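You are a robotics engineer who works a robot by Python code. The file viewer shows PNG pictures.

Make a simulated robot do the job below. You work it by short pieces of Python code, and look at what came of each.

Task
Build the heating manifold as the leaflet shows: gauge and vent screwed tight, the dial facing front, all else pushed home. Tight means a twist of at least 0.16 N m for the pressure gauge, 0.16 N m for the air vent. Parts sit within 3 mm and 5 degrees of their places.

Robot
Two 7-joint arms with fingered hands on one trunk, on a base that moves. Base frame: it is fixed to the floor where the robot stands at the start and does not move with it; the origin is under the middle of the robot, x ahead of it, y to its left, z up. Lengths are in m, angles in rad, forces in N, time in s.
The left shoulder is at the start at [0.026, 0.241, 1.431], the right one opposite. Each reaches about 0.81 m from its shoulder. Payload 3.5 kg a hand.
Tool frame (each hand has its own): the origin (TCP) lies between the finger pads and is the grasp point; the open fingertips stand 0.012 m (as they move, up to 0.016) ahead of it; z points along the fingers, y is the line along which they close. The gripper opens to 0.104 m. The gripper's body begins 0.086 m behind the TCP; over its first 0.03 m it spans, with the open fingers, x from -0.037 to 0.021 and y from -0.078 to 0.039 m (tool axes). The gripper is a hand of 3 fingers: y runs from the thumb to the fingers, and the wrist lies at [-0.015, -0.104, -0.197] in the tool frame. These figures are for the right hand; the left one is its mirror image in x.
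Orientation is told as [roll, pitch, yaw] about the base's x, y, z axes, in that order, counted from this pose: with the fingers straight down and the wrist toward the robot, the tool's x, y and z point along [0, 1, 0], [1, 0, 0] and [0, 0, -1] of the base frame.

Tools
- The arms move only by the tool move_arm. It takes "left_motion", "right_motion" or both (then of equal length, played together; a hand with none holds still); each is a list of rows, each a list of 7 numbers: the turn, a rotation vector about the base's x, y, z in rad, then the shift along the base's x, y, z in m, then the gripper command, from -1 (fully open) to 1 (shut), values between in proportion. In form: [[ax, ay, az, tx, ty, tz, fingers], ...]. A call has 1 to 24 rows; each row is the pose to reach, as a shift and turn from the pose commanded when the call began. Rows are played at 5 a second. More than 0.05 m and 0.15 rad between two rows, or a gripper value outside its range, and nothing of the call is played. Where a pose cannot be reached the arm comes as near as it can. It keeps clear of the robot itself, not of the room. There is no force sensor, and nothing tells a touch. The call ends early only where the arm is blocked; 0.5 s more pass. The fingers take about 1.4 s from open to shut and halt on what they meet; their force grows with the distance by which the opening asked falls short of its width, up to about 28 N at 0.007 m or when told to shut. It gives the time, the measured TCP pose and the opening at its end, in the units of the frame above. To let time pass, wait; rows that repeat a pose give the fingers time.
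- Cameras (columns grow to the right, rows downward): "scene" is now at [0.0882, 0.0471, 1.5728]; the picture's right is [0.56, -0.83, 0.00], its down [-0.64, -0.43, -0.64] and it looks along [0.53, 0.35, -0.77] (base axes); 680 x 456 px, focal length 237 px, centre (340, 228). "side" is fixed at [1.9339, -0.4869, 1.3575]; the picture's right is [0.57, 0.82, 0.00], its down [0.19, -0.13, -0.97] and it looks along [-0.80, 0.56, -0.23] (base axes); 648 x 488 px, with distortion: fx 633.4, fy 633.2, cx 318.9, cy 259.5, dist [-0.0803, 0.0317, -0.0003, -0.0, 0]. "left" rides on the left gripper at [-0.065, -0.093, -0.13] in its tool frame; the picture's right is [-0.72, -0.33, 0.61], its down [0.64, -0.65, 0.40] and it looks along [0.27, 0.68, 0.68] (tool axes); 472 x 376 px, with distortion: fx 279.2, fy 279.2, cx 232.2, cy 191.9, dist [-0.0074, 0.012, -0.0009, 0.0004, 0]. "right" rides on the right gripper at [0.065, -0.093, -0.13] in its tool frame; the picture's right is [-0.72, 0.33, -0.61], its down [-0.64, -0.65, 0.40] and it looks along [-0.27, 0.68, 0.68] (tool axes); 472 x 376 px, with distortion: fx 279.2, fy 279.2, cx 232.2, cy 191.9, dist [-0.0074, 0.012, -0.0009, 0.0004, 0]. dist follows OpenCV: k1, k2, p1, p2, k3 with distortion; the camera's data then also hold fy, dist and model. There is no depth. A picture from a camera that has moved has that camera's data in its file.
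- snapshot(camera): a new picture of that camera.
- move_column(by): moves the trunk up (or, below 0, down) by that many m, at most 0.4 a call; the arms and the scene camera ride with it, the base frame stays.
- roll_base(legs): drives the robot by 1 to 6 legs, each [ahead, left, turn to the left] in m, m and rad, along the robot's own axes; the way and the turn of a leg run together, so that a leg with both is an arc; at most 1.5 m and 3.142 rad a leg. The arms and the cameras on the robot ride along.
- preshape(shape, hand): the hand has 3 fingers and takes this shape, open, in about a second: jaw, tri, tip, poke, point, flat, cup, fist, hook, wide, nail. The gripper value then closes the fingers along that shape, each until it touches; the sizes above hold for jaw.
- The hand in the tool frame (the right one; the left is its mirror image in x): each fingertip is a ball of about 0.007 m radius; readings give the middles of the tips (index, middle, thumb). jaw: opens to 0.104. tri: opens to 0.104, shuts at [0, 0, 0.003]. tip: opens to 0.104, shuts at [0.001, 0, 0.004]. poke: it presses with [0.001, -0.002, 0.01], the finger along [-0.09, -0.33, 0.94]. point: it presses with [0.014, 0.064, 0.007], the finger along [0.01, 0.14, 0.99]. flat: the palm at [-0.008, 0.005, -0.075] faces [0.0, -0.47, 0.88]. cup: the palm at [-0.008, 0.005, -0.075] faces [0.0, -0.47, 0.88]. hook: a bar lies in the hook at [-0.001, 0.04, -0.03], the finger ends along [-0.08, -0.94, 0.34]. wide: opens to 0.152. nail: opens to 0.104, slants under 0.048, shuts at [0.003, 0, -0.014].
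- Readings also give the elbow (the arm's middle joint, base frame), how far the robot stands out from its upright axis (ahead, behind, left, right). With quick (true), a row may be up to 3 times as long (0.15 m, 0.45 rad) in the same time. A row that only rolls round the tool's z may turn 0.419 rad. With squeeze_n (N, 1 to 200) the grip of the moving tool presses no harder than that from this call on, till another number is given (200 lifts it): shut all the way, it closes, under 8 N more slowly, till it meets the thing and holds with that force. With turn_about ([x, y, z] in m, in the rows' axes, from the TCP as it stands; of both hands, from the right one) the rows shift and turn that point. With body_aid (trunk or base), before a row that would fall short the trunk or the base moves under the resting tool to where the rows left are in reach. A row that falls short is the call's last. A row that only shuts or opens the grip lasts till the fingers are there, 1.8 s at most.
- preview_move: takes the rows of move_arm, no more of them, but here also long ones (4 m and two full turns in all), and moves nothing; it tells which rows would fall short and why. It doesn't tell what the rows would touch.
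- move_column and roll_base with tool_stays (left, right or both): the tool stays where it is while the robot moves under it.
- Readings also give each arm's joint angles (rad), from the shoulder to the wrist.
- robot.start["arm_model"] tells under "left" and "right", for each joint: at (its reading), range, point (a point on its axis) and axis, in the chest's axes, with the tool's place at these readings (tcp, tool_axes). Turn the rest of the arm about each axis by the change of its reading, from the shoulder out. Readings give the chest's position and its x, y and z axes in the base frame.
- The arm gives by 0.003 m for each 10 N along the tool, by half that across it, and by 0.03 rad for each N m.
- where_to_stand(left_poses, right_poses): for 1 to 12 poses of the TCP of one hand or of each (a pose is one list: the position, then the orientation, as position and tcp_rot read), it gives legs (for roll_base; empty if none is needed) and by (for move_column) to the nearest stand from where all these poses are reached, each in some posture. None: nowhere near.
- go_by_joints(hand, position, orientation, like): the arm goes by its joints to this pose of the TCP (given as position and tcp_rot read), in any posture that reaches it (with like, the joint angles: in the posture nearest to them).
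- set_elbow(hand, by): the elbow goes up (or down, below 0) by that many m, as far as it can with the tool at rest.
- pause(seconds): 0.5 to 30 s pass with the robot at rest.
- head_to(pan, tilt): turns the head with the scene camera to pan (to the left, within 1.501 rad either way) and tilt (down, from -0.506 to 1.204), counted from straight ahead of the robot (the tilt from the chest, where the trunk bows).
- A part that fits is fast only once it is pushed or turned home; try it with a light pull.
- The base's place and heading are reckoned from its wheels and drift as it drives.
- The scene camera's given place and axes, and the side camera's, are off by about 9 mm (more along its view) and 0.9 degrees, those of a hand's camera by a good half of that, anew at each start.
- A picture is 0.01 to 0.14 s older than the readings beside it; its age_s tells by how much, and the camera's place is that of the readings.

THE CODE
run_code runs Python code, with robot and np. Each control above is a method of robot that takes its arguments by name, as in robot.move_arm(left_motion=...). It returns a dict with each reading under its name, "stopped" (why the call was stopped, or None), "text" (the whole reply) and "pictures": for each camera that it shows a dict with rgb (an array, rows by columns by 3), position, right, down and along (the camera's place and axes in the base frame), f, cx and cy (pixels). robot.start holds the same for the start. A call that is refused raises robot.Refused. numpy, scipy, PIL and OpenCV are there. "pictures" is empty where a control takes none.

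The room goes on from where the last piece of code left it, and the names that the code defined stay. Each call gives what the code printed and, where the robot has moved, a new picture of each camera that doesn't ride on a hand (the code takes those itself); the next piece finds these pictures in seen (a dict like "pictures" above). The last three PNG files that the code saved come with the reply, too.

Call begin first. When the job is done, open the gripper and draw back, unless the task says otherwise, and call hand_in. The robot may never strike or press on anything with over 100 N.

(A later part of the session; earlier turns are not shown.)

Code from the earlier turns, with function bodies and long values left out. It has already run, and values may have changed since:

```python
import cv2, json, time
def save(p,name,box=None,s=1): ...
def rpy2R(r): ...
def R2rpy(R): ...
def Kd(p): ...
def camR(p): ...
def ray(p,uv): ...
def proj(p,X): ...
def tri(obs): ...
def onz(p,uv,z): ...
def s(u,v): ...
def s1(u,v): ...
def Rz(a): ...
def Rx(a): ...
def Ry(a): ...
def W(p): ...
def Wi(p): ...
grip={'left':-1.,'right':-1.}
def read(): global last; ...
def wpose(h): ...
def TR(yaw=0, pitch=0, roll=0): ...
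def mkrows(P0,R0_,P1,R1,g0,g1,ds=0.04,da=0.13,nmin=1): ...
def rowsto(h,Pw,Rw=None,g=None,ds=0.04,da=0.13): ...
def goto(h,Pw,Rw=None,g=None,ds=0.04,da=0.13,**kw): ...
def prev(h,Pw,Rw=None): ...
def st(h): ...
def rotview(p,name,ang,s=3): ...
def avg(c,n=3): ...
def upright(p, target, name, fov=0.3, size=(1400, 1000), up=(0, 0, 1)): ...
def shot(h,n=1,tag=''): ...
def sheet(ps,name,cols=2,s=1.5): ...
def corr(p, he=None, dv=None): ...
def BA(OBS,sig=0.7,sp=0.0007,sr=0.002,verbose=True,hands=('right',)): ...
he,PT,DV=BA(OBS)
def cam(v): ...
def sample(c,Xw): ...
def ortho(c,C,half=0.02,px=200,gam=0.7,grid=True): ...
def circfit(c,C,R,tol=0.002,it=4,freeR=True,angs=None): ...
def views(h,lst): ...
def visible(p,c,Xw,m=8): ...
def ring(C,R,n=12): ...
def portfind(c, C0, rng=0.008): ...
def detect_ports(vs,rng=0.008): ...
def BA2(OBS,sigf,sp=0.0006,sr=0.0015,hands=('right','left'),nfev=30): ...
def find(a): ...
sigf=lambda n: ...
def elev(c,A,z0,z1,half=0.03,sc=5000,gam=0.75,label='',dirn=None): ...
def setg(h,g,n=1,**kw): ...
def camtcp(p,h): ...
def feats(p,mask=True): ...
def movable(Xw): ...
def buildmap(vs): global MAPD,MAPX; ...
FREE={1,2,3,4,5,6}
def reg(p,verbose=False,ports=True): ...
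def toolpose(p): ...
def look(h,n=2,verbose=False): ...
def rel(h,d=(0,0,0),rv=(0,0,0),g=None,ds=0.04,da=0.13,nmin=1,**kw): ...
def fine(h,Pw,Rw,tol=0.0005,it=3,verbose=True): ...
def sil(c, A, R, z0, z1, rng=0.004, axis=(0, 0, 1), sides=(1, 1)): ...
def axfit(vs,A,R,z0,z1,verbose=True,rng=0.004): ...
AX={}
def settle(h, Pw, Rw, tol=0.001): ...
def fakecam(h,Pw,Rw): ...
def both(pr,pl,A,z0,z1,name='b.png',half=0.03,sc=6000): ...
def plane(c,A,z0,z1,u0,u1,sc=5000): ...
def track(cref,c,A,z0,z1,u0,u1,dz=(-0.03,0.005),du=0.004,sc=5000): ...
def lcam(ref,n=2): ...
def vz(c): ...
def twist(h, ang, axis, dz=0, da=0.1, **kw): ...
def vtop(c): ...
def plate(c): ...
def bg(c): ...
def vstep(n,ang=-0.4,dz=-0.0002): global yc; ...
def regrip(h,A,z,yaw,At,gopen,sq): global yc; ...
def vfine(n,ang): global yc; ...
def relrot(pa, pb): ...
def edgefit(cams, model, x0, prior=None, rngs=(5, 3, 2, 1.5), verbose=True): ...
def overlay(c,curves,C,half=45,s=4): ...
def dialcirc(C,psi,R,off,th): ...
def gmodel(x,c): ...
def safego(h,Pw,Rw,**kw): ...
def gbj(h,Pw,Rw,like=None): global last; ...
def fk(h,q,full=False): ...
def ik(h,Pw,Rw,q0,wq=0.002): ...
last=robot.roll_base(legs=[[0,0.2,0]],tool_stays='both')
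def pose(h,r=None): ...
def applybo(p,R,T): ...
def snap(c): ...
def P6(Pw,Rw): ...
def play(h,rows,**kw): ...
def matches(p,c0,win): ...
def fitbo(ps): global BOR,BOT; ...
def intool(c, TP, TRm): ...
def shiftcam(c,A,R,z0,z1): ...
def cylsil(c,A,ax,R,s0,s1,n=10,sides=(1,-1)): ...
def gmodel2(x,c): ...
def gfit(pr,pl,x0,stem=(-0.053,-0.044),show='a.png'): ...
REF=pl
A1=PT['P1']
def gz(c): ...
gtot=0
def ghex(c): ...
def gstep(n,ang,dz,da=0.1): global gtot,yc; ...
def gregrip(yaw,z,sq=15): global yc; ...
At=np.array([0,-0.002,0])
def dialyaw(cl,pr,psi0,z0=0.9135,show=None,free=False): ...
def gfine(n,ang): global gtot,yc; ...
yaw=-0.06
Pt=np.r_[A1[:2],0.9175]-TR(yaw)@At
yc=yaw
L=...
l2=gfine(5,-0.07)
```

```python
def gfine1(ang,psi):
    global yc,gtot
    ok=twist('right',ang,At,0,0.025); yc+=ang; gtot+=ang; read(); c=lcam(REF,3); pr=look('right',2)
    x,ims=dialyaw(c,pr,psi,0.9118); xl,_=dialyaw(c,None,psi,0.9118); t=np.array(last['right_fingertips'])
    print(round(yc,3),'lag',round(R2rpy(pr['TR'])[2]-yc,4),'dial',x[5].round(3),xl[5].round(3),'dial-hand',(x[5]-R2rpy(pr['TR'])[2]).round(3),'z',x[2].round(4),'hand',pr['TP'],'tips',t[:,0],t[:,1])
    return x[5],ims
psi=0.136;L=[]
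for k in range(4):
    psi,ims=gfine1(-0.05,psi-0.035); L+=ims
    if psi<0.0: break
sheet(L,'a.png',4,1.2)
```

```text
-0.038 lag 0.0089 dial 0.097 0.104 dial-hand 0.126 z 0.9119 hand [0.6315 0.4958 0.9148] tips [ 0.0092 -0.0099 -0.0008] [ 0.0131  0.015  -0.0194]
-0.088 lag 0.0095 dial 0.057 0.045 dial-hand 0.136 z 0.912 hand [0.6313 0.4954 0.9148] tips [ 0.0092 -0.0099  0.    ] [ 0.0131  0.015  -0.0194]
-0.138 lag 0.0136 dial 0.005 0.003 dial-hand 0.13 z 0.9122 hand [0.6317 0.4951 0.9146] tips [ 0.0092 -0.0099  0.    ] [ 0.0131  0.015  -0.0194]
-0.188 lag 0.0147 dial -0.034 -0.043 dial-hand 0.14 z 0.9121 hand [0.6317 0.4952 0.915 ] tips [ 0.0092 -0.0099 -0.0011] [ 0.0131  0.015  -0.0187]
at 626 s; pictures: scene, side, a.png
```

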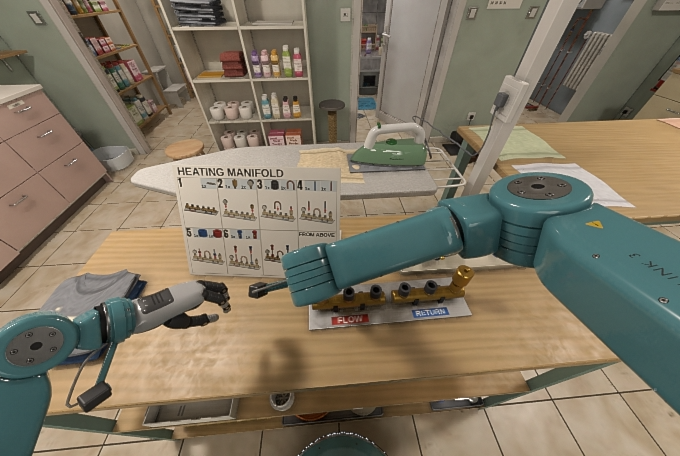

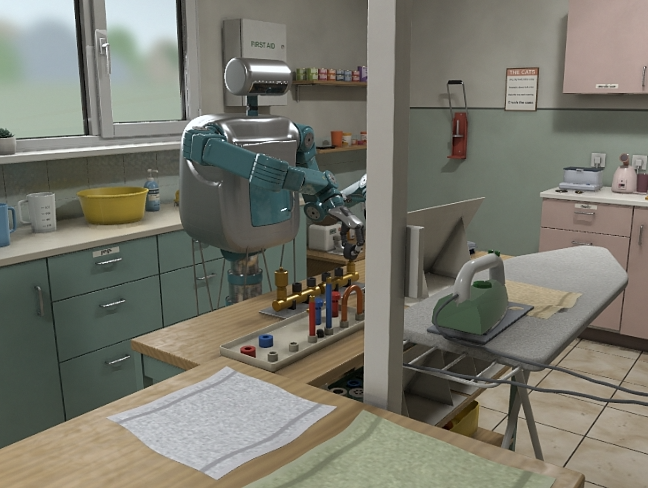

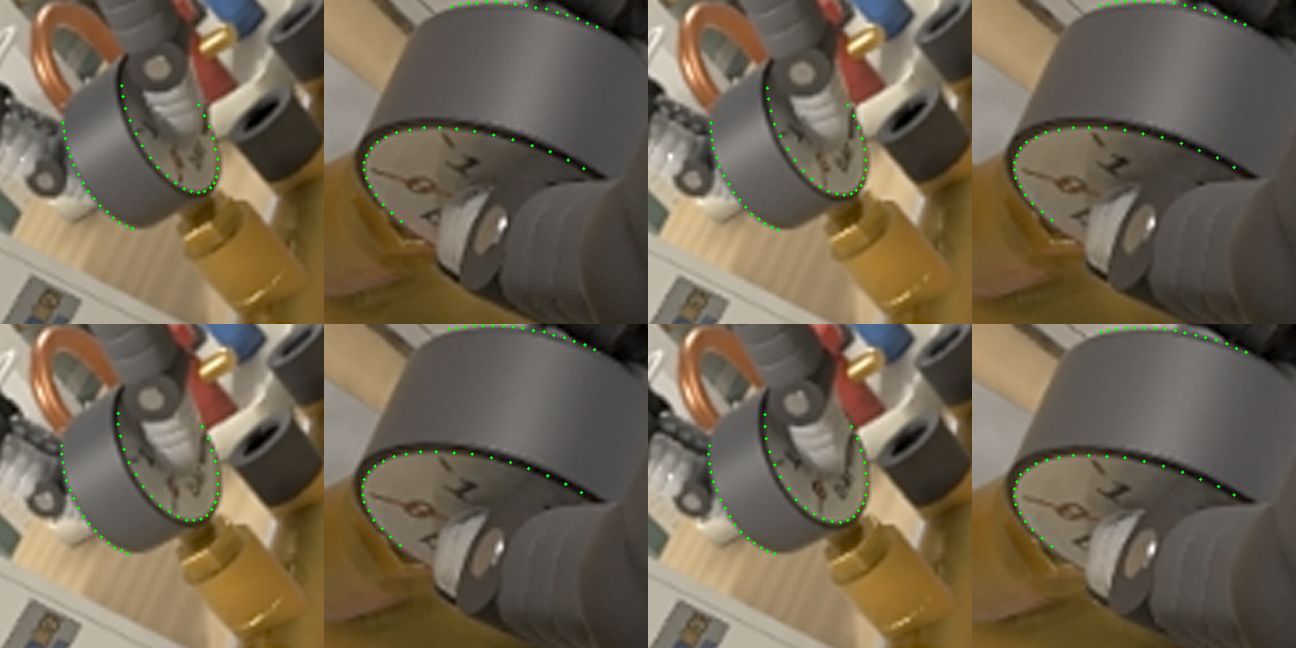

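```python
pa=look('right',3); setg('right',-0.5); read(); pb=look('right',3); print('spring back mm, mrad',relrot(pa,pb))
rel('right',[0,0,0.05],ds=0.02); FREE.discard(1)
gs=[]
for Pw,y in (([0.60,0.47,0.985],0.0),([0.585,0.45,0.975],0.6)):
    goto('right',Pw,TR(y)); read(); gs.append(look('right',3))
c=lcam(REF,4)
cs=[shiftcam(c,A1,0.0133,0.855,0.866)]+[dict(cam(p)) for p in gs]
for q in cs: q['parts']=[('white',(-3.14,3.0)),('back',(0.7,2.2))]
xG=edgefit(cs,gmodel2,np.r_[A1[:2],0.912,0,0,-0.03],rngs=(3,2,1.5,1.5)); print('front is',np.arctan2(-(PT['P1'][0]-PT['P6'][0]),PT['P1'][1]-PT['P6'][1]))
sheet([overlay(q,gmodel2(xG,q),xG[:3]+[0,0,-0.01],55,4) for q in cs],'a.png',3,1)
```

```text
spring back mm, mrad (array([-0.3814,  0.0221,  0.0542]), array([ 0.5977, -2.0802, -7.7022]))
fit [ 0.6283  0.4955  0.9119 -0.0273 -0.0001 -0.059 ] inl 0.94 sd [0.0001 0.0001 0.0002 0.038  0.0055 0.0057]
front is -0.01813095085866946
at 632 s; pictures: scene, side, a.png
```

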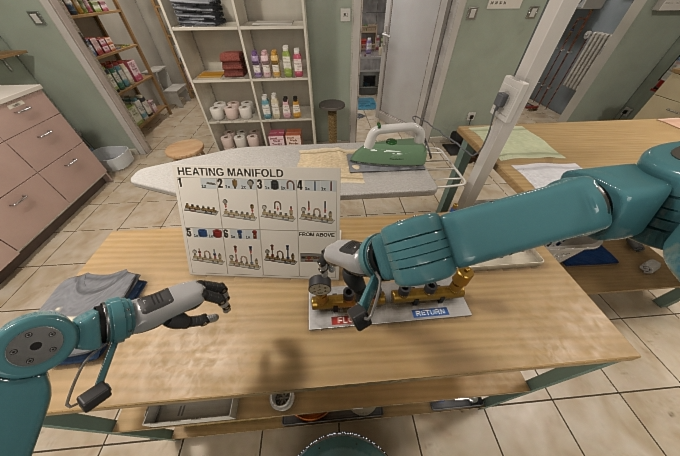

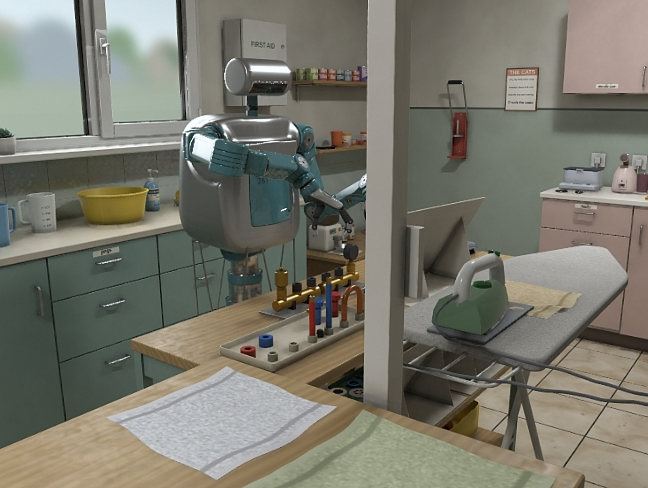

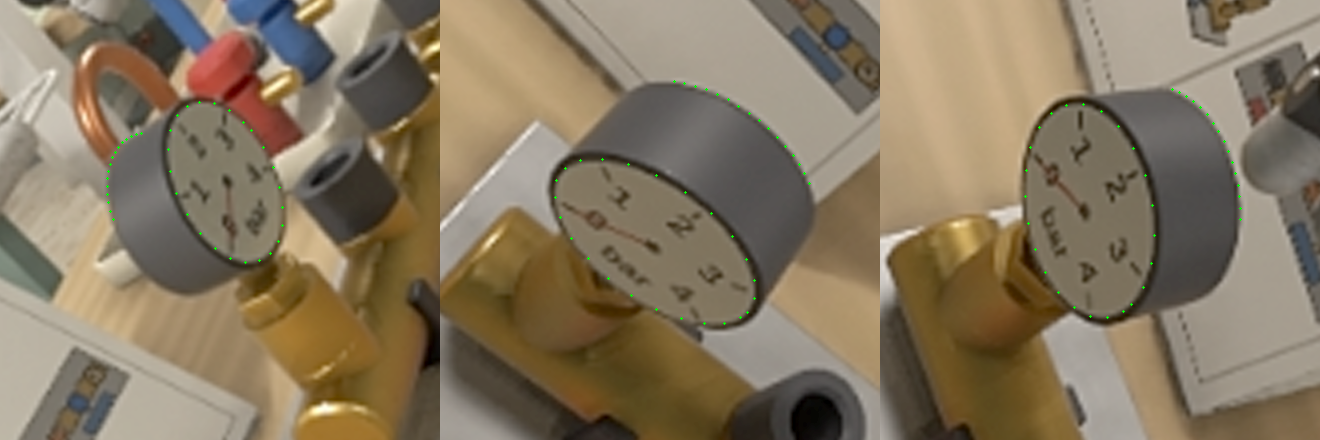

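```python
safego('left',[0.58,0.70,1.10],TR(-0.9,0.35)); st('left')
goto('right',[0.60,0.40,1.02],TR(0.6)); setg('right',0.3)
goto('right',[0.62,0.12,1.10],TR(0.3)); read(); 
BG=look('left',4); print(proj(cam(BG),[W([0.6,0.45,1.0]),W([0.6,0.45,1.15])]))
HV=[]
for y in (0.0,-0.7,-0.35,0.4,0.75,1.1,1.5,1.9,2.25):
    if not safego('right',[0.61,0.42,1.02],TR(y)): continue
    read(); pr=look('right',1); c=lcam(BG,3); HV.append((c,pr['TP'],pr['TR']))
goto('right',[0.61,0.42,1.02],TR(0.8))
sheet([BG]+[h_[0] for h_ in HV[::2]],'a.png',3,1)
```

```text
left [0.5766 0.6975 1.1003] rpy [ 0.002  -0.35   -0.9006] w 0.0102 q [0.419, 0.651, 0.201, 2.398, 1.37, -1.585, -0.119] elb [0.3445 0.9151 1.0204] chest [0.2235 0.4866 1.2405]
[[345.6183 118.9163]
 [271.1895  21.4435]]
at 658 s; pictures: scene, side, a.png
```

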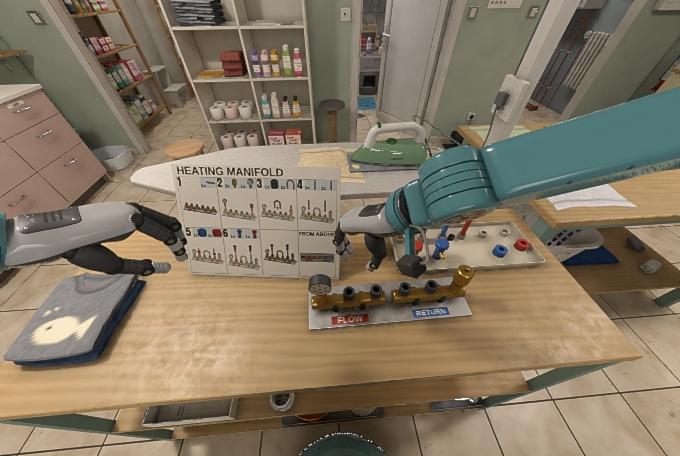

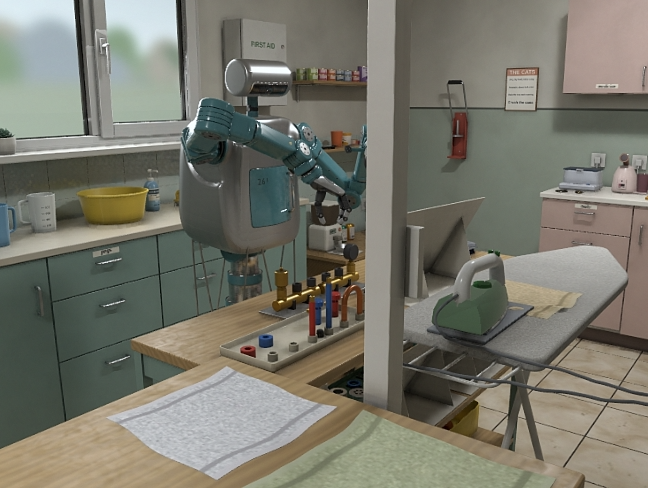

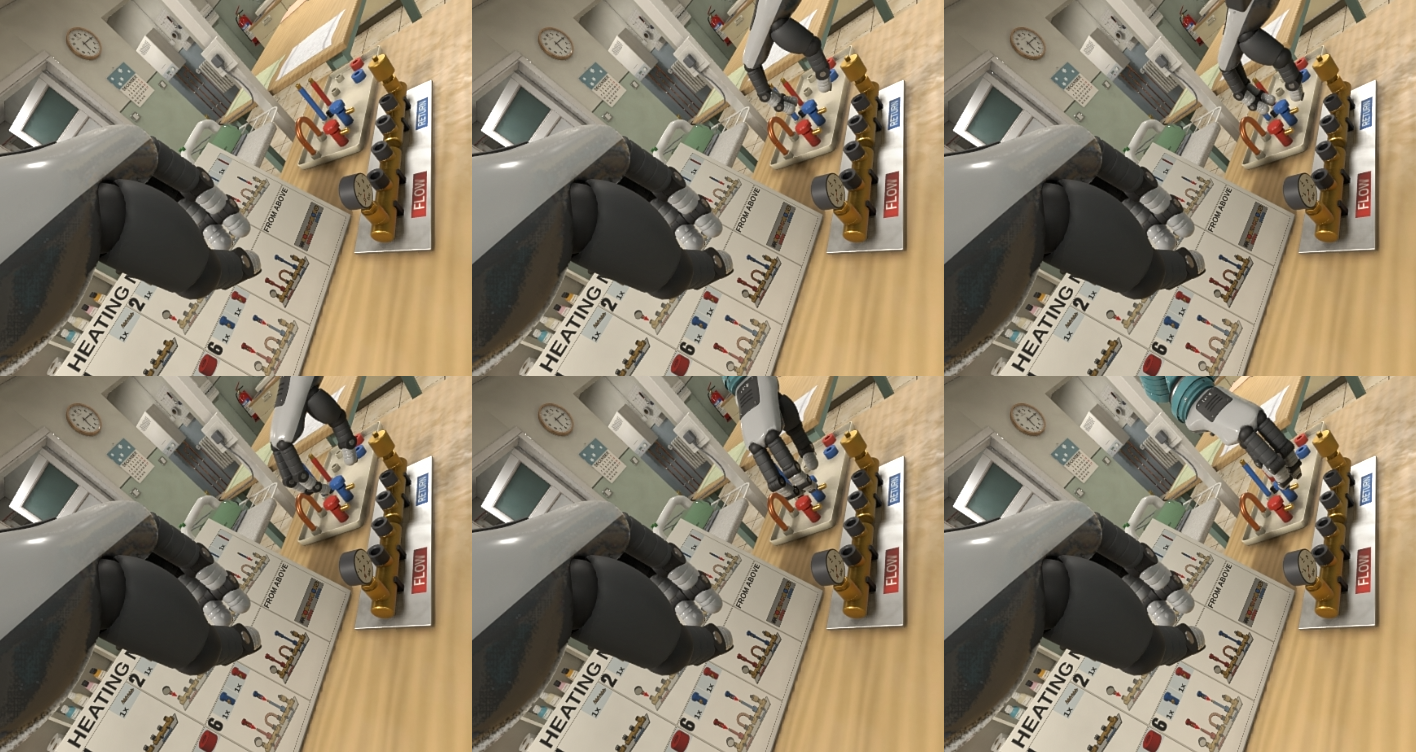

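```python
ims=[]
for k in (3,0,8,7):
    c,TP,TRm=HV[k]; q=intool(c,TP,TRm)
    ims.append(elev(q,[0.01,0],-0.02,0.15,0.07,4000,label=str(k)))
sheet(ims[:2],'a.png',2,1.2);sheet(ims[2:],'b.png',2,1.2)
```

```text
at 658 s; pictures: a.png, b.png
```

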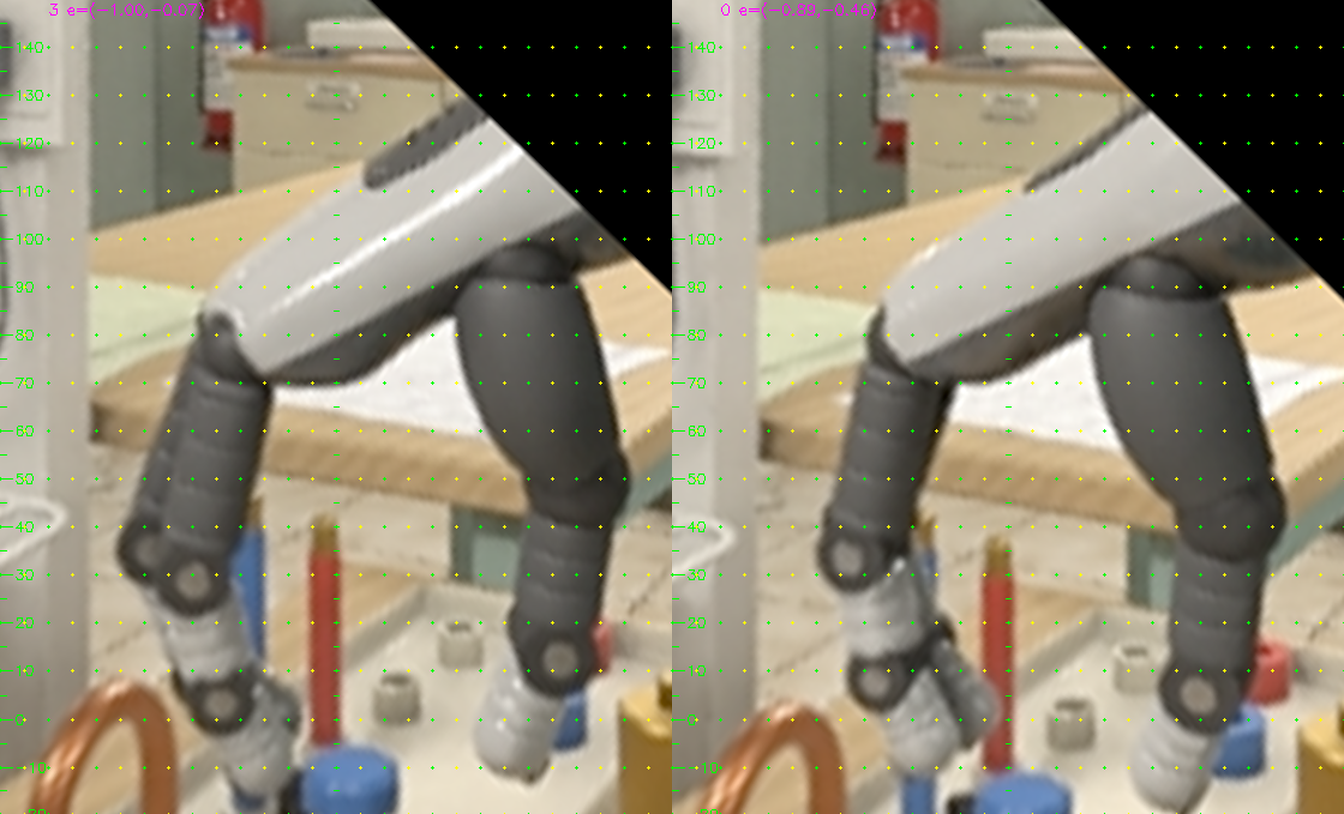

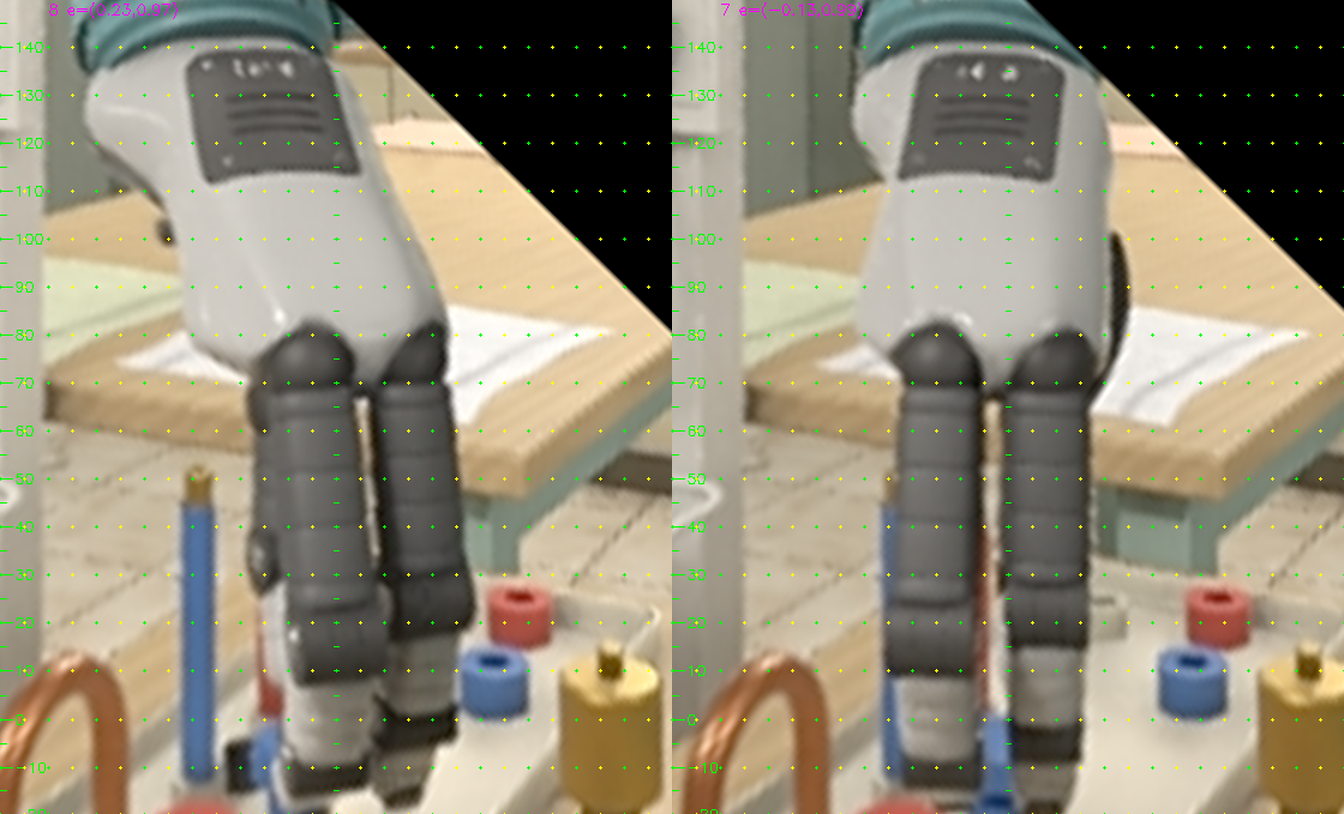

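```python
last=robot.roll_base(legs=[[0,-0.11,0]]); print(last['stopped'],last['robot x, y, heading'])
robot.pause(seconds=2); read()
ps=[shot('left',2),shot('right',2)]
for Pw,y in (([0.62,0.27,1.01],0.5),([0.70,0.10,1.01],0.5),([0.74,0.06,0.99],0.0)):
    goto('right',Pw,TR(y)); read(); ps.append(shot('right',2))
fitbo(ps)
st('left');st('right')
ims=[ortho(cam(p),[0.80,0.08,0.82],0.11,660,0.8,False) for p in ps[-2:]]
for im in ims:
    for n_ in np.arange(0.70,0.91,0.01):
        y=int(round(330-(n_-0.80)*3000)); cv2.line(im,(325,y),(335,y),(0,255,0),1); cv2.putText(im,f'{n_:.2f}',(338,y+4),0,0.35,(0,255,0),1)
sheet(ims,'a.png',2,1.1)
```

```text
None [0.0534, 0.4186, 0.338]
bo [-0.8508 -1.7026  0.    ] -0.5129905119168591 [62, 135, 184, 63, 31]
bo [-0.6238 -1.8069  0.    ] -0.3286233954423591 [57, 124, 175, 50, 23]
left [0.5759 0.5865 1.0995] rpy [ 0.002  -0.35   -0.8999] w 0.0102 q [0.436, 0.654, 0.202, 2.4, 1.381, -1.593, -0.106] elb [0.35   0.8053 1.0199] chest [0.224  0.376  1.2366]
right [0.7389 0.0574 0.9897] rpy [-0.001   0.005  -0.0039] w 0.035 q [1.986, 1.023, -2.135, 1.794, 1.103, -0.82, 1.011] elb [ 0.4174 -0.1092  1.273 ] chest [0.224  0.376  1.2366]
at 667 s; pictures: scene, side, a.png
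```

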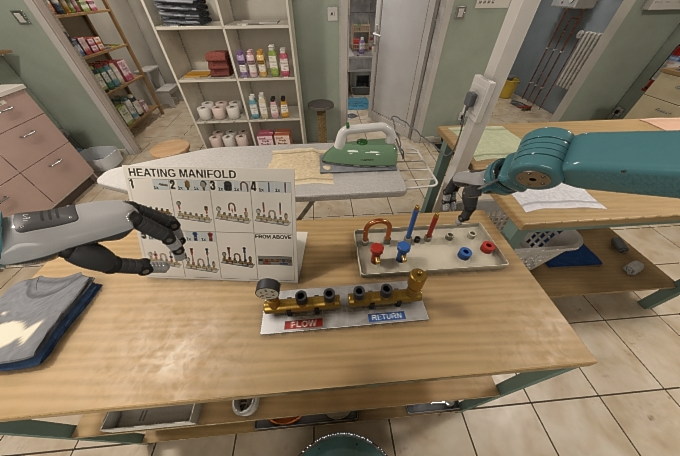

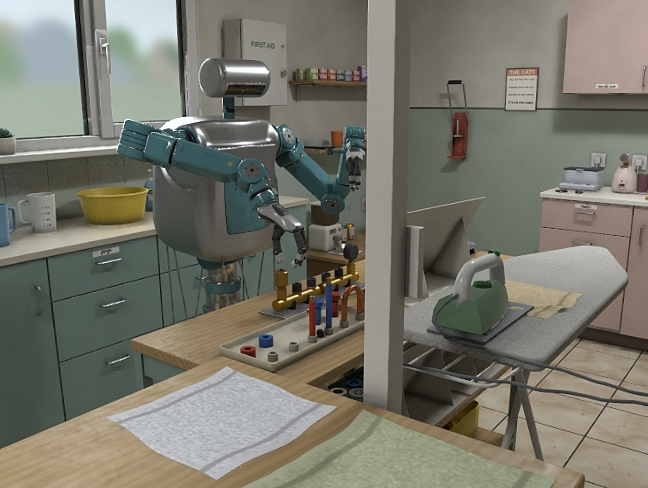

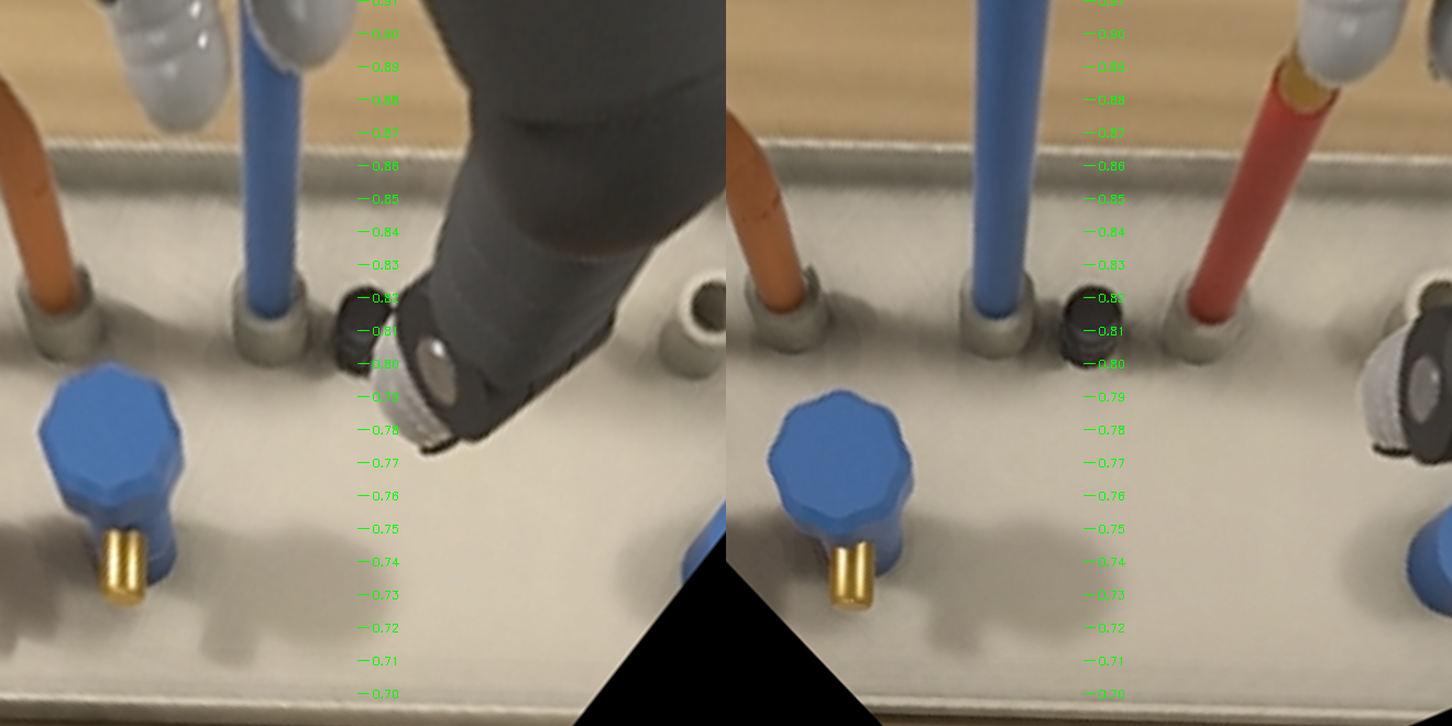

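```python
setg('right',-0.88); read(); print(last['right_fingertips'])
yaw=-0.03; Pc=np.array([0.7775,0.0785,0.817])
goto('right',[Pc[0],Pc[1],0.975],TR(yaw)); ps=[settle('right',[Pc[0],Pc[1],0.975],TR(yaw),0.0007)]
def pipes(p): return [round(sil(cam(p),AX[n],0.007,z0,z1)[1]*1000,1) for n,z0,z1 in (('bp',0.835,0.87),('rp',0.835,0.87))]
print(pipes(ps[-1]))
for z in (0.93,0.885):
    rel('right',[0,0,-0.045],ds=0.012); ps.append(settle('right',[Pc[0],Pc[1],z],TR(yaw),0.001)); print(pipes(ps[-1]))
sheet(ps[-2:],'a.png',2,1.5)
```

```text
[[0.0083, 0.055, 0.004], [-0.0087, 0.0556, 0.0045], [0.0002, -0.0553, 0.0026]]
err mm [ 0.3201  1.5842 -0.0269] mrad [ 0.8793 -1.4426  0.1157]
  now [-1.3561  0.6016  0.6931] [ 0.719  -0.3993  0.0313]
[np.float64(0.2), np.float64(0.4)]
err mm [-0.787   1.2303  0.4575] mrad [ 1.5269 -1.7391  0.797 ]
  now [-0.0459  0.1941 -0.6905] [-6.5906  0.0403  1.2865]
[np.float64(0.3), np.float64(0.5)]
err mm [ 1.2402 -1.944  -2.501 ] mrad [-7.2939 -0.1467  0.2352]
  now [-0.8466  1.37    0.8235] [1.2914 1.9205 0.2105]
[np.float64(0.3), np.float64(0.6)]
at 677 s; pictures: scene, side, a.png
```

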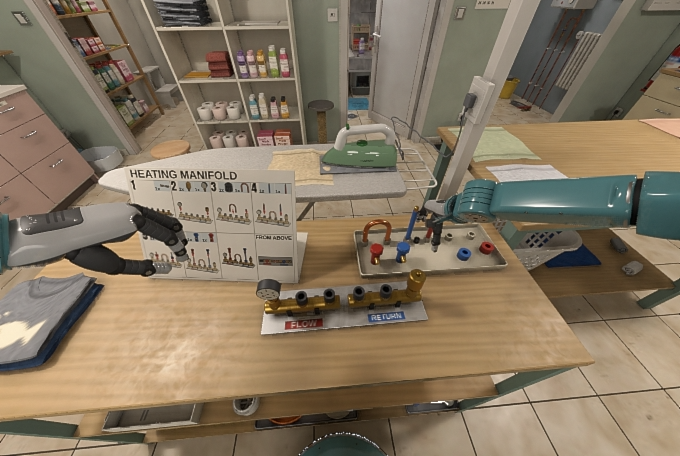

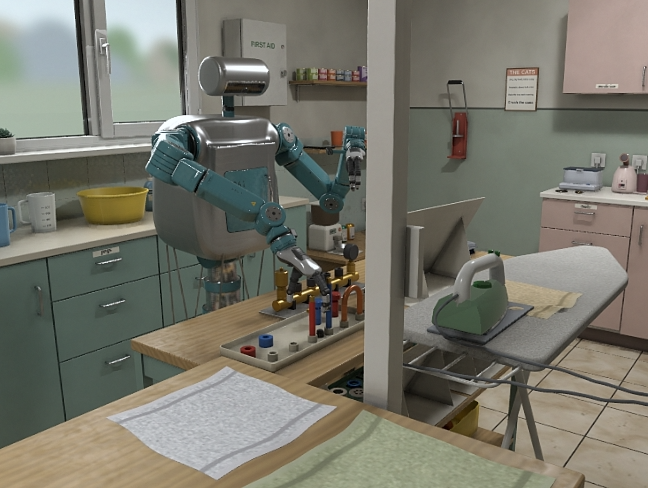

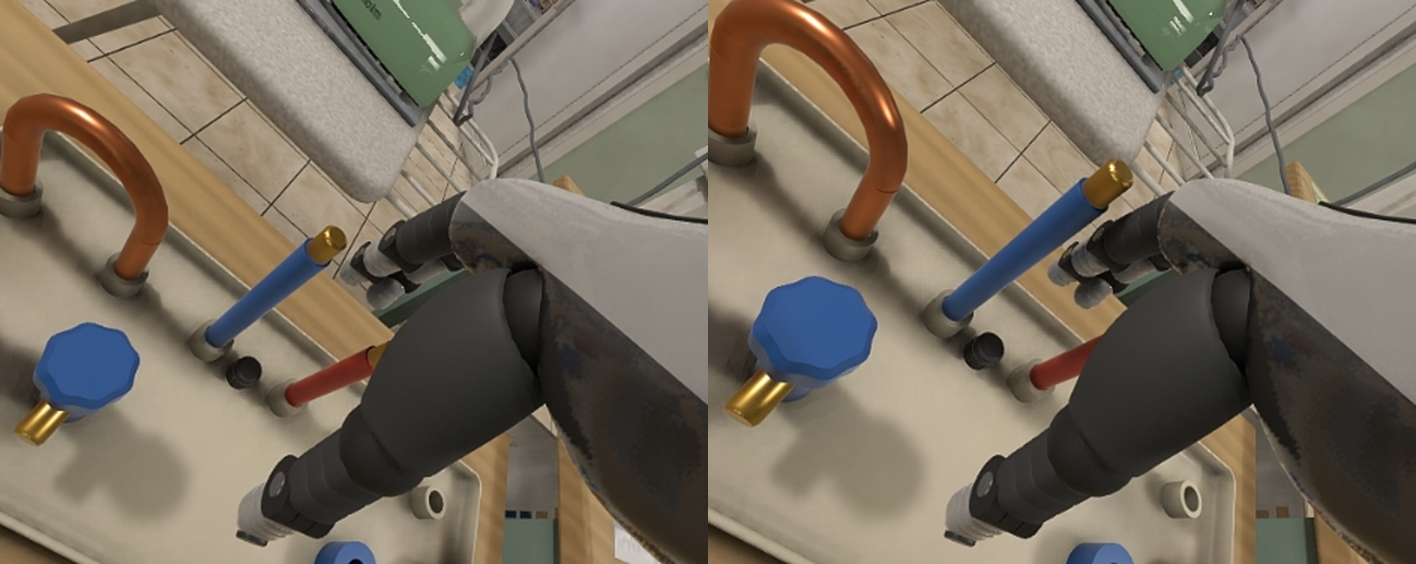

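```python
def pipes(p): return [round(sil(cam(p),AX[n],0.007,z0,z1)[1]*1000,1) for n,z0,z1 in (('bp',0.835,0.87),('bp',0.90,0.925))]
ps=[]
rel('right',[0,0,-0.03],ds=0.008); ps.append(settle('right',[Pc[0],Pc[1],0.855],TR(yaw),0.0015)); print(pipes(ps[-1]))
rel('right',[0,0,-0.022],ds=0.008); ps.append(settle('right',[Pc[0],Pc[1],0.833],TR(yaw),0.0012)); print(pipes(ps[-1]))
sheet(ps[-2:],'a.png',2,1.5)
save(snap('side'),'b.png',(260,260,380,370),8)
```

```text
err mm [-1.4869  0.9454  1.3293] mrad [ 1.0432 -0.9404  0.737 ]
  now [-0.2001  1.3177  0.5847] [1.0704 0.0711 0.5604]
[np.float64(0.9), np.float64(1.0)]
err mm [1.1575 0.3937 1.161 ] mrad [ 2.3174 -0.9794  0.1962]
  now [-0.7473  1.7282 -0.5453] [ 2.46   -2.2046  1.1189]
[np.float64(1.3), np.float64(1.2)]
at 682 s; pictures: scene, side, a.png, b.png
```

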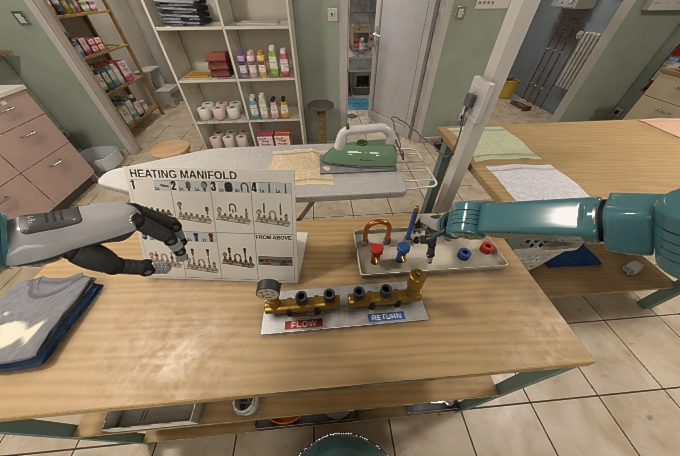

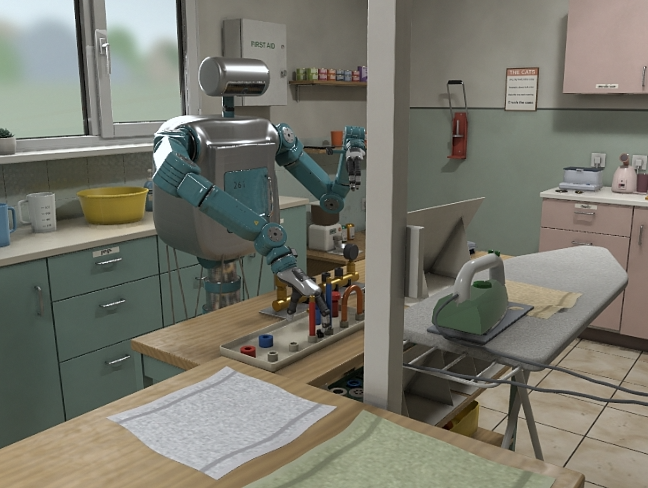

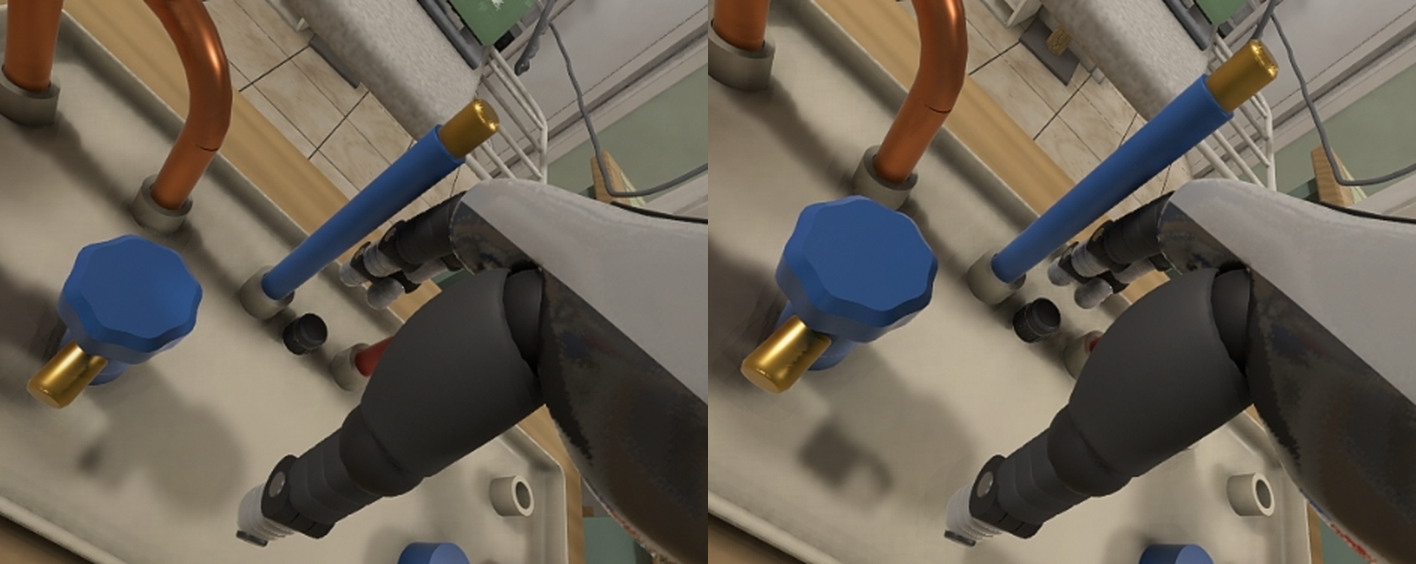

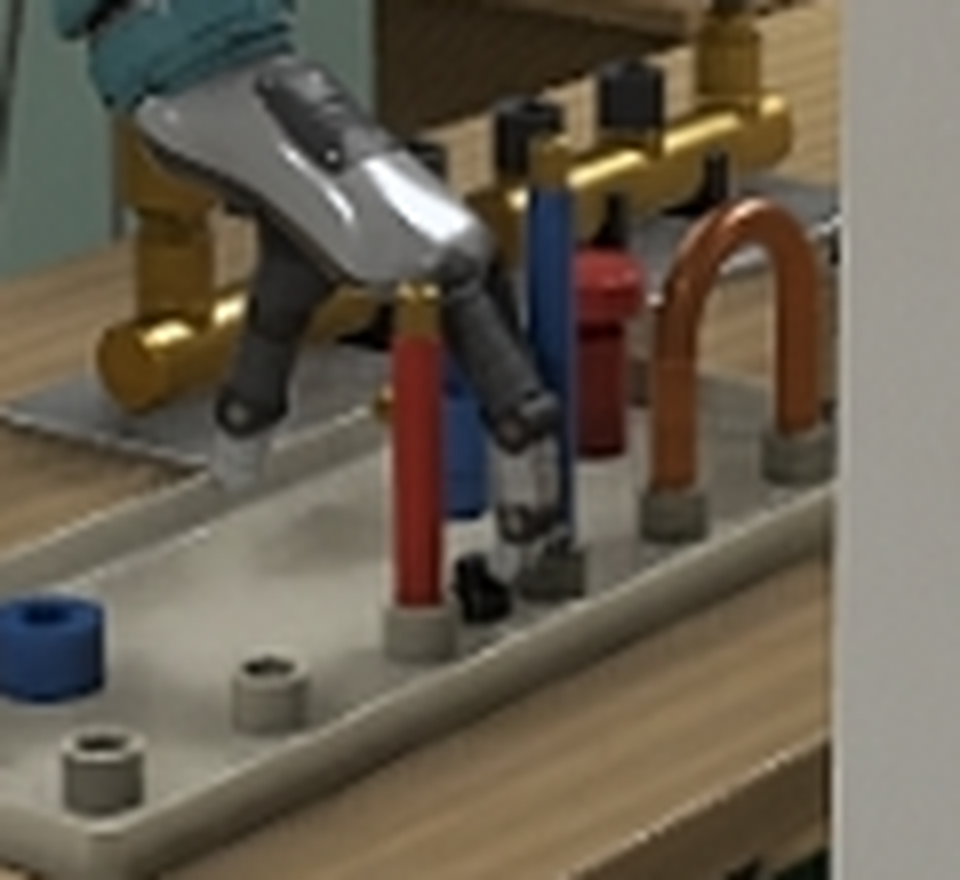

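```python
rel('right',[0,0,-0.016],ds=0.005); read(); p=look('right'); print(p['TP'],wpose('right')[0],pipes(p)); ps=[p]
for g in (-0.65,-0.4,-0.1):
    g0=grip['right']; play('right',[[0,0,0,0,0,0,g0+(g-g0)*k/3] for k in (1,2,3)],squeeze_n=8); read(); p=look('right'); ps.append(p); print(g,last['right_fingertips'])
sheet([p['rgb'][120:376,130:330] for p in ps],'a.png',4,1.8)
```

```text
[0.7785 0.0772 0.8176] [0.7786 0.0775 0.8175] [np.float64(1.2), np.float64(1.2)]
-0.65 [[0.0089, 0.0502, 0.0039], [-0.0096, 0.0497, 0.0043], [0.0003, -0.0507, 0.0027]]
-0.4 [[0.0092, 0.0435, 0.0044], [-0.0092, 0.0427, 0.0038], [-0.001, -0.0436, 0.003]]
-0.1 [[0.009, 0.0361, 0.0042], [-0.0098, 0.0357, 0.0038], [-0.0003, -0.0365, 0.0032]]
at 692 s; pictures: scene, side, a.png
```

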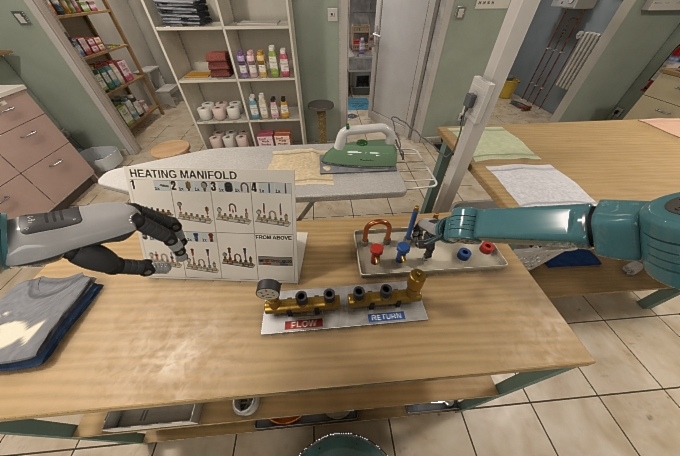

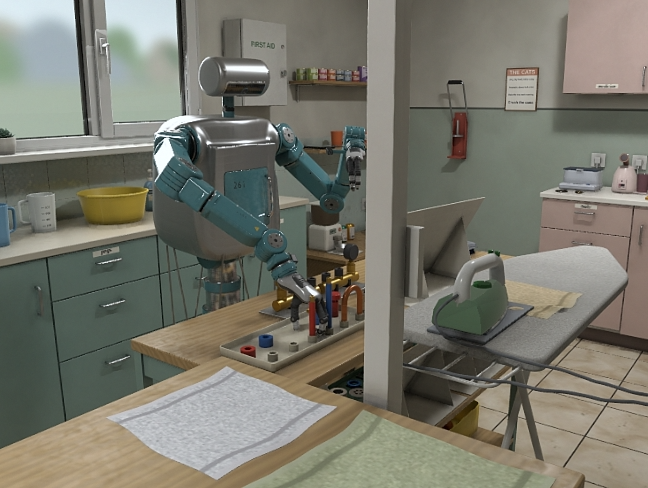

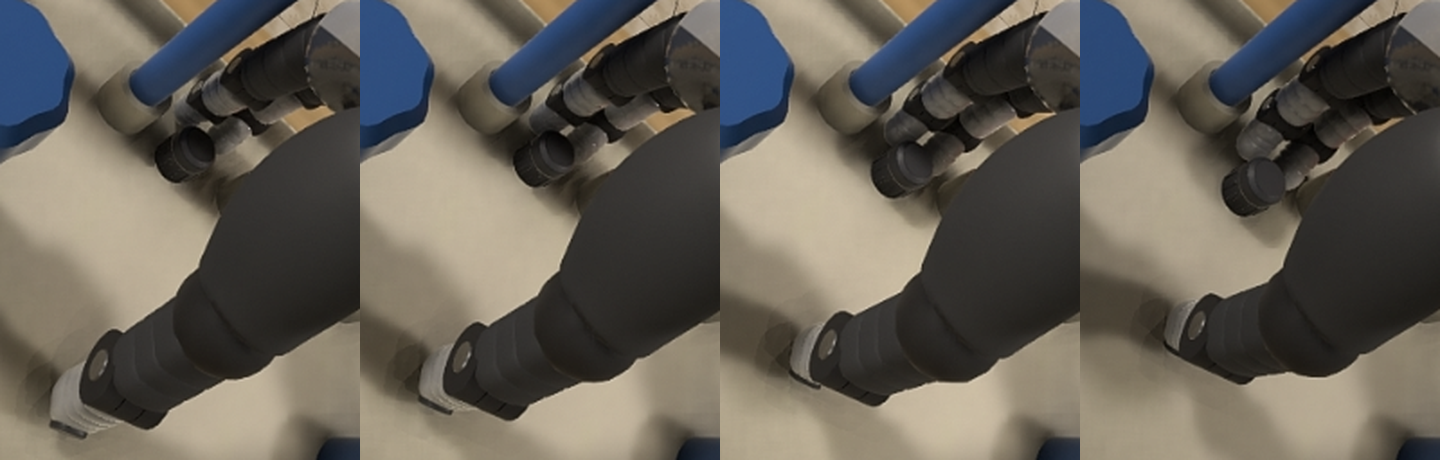

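```python
ps=[]
for g in (0.2,0.45,0.6):
    g0=grip['right']; play('right',[[0,0,0,0,0,0,g0+(g-g0)*k/3] for k in (1,2,3)]); read(); p=look('right'); ps.append(p); print(g,last['right_fingertips'])
setg('right',1,squeeze_n=10); read(); p=look('right'); ps.append(p); print(last['right_grip_width'],last['right_fingertips'],p['TP'])
sheet([p['rgb'][170:320,150:300] for p in ps],'a.png',4,2.4)
```

```text
0.2 [[0.0087, 0.028, 0.0039], [-0.0094, 0.0278, 0.0042], [0.0005, -0.028, 0.0033]]
0.45 [[0.009, 0.0203, 0.0039], [-0.0086, 0.0218, 0.0037], [0.0, -0.0218, 0.0032]]
0.6 [[0.0091, 0.0167, 0.0036], [-0.0074, 0.0179, 0.0031], [-0.0004, -0.0189, 0.0029]]
0.0118 [[0.0088, 0.0105, 0.0039], [-0.0092, 0.0121, 0.0035], [0.001, -0.013, 0.0023]] [0.7782 0.0763 0.817 ]
at 700 s; pictures: scene, side, a.png
```

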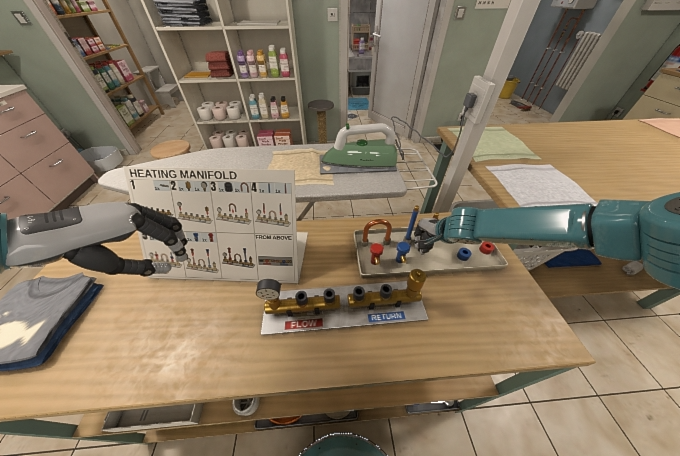

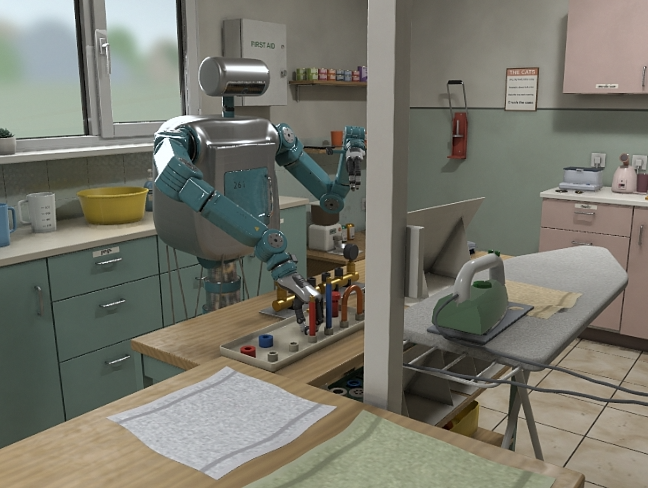

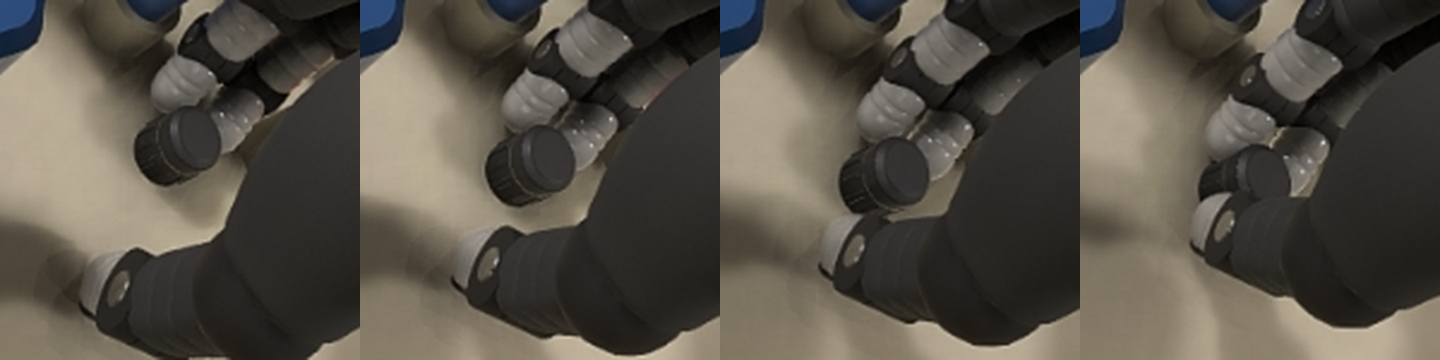

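```python
rel('right',[-0.004,0,0.008],ds=0.004); rel('right',[-0.015,0,0.02],ds=0.01); rel('right',[0,0,0.13],ds=0.03)
safego('left',[0.56,0.45,1.05],TR(-0.9,0.35)) and safego('left',[0.565,0.36,0.965],TR(-0.85,0.4)); st('left')
obs=[]
for y in (0.35,1.5):
    safego('right',[0.623,0.166,0.975],TR(y)); read(); pr=look('right',2); pl=look('left',4); obs.append((pr,pl)); print(pr['TP'],R2rpy(pr['TR']),last['right_grip_width'])
sheet([elev(cam(o[1]),PT['P6'],0.91,1.0,0.03,6000,label='left') for o in obs]+[elev(cam(o[0]),PT['P6'],0.91,1.0,0.03,6000,label='right') for o in obs],'b.png',4,1.0)
sheet([obs[0][1],obs[0][0]],'a.png',2,1.5)
```

```text
NOT GO [0.56, 0.45, 1.05] left hand would fall short: row 2 (row 2: joint 4 at its end (1 is at the shoulder); short by 0.049 m and 0.0 rad; the last pose is in reach with the trunk moved by 0.05 m; with body_aid the robot looks for a place from which the rows are in reach)
left fingertips at the last pose, as now bent (base frame): [[0.387, 0.599, 1.052], [0.396, 0.613, 1.052], [0.37, 0.616, 1.044]]
left [0.5759 0.5865 1.0995] rpy [ 0.002  -0.35   -0.8999] w 0.0102 q [0.429, 0.653, 0.202, 2.398, 1.375, -1.59, -0.113] elb [0.3469 0.8051 1.0195] chest [0.2231 0.3765 1.2375]
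[0.6223 0.1637 0.975 ] [ 0.0041 -0.0032  0.348 ] 0.0118
[0.6227 0.1684 0.9765] [ 0.0018 -0.0001  1.5028] 0.0119
at 708 s; pictures: scene, side, b.png, a.png
```

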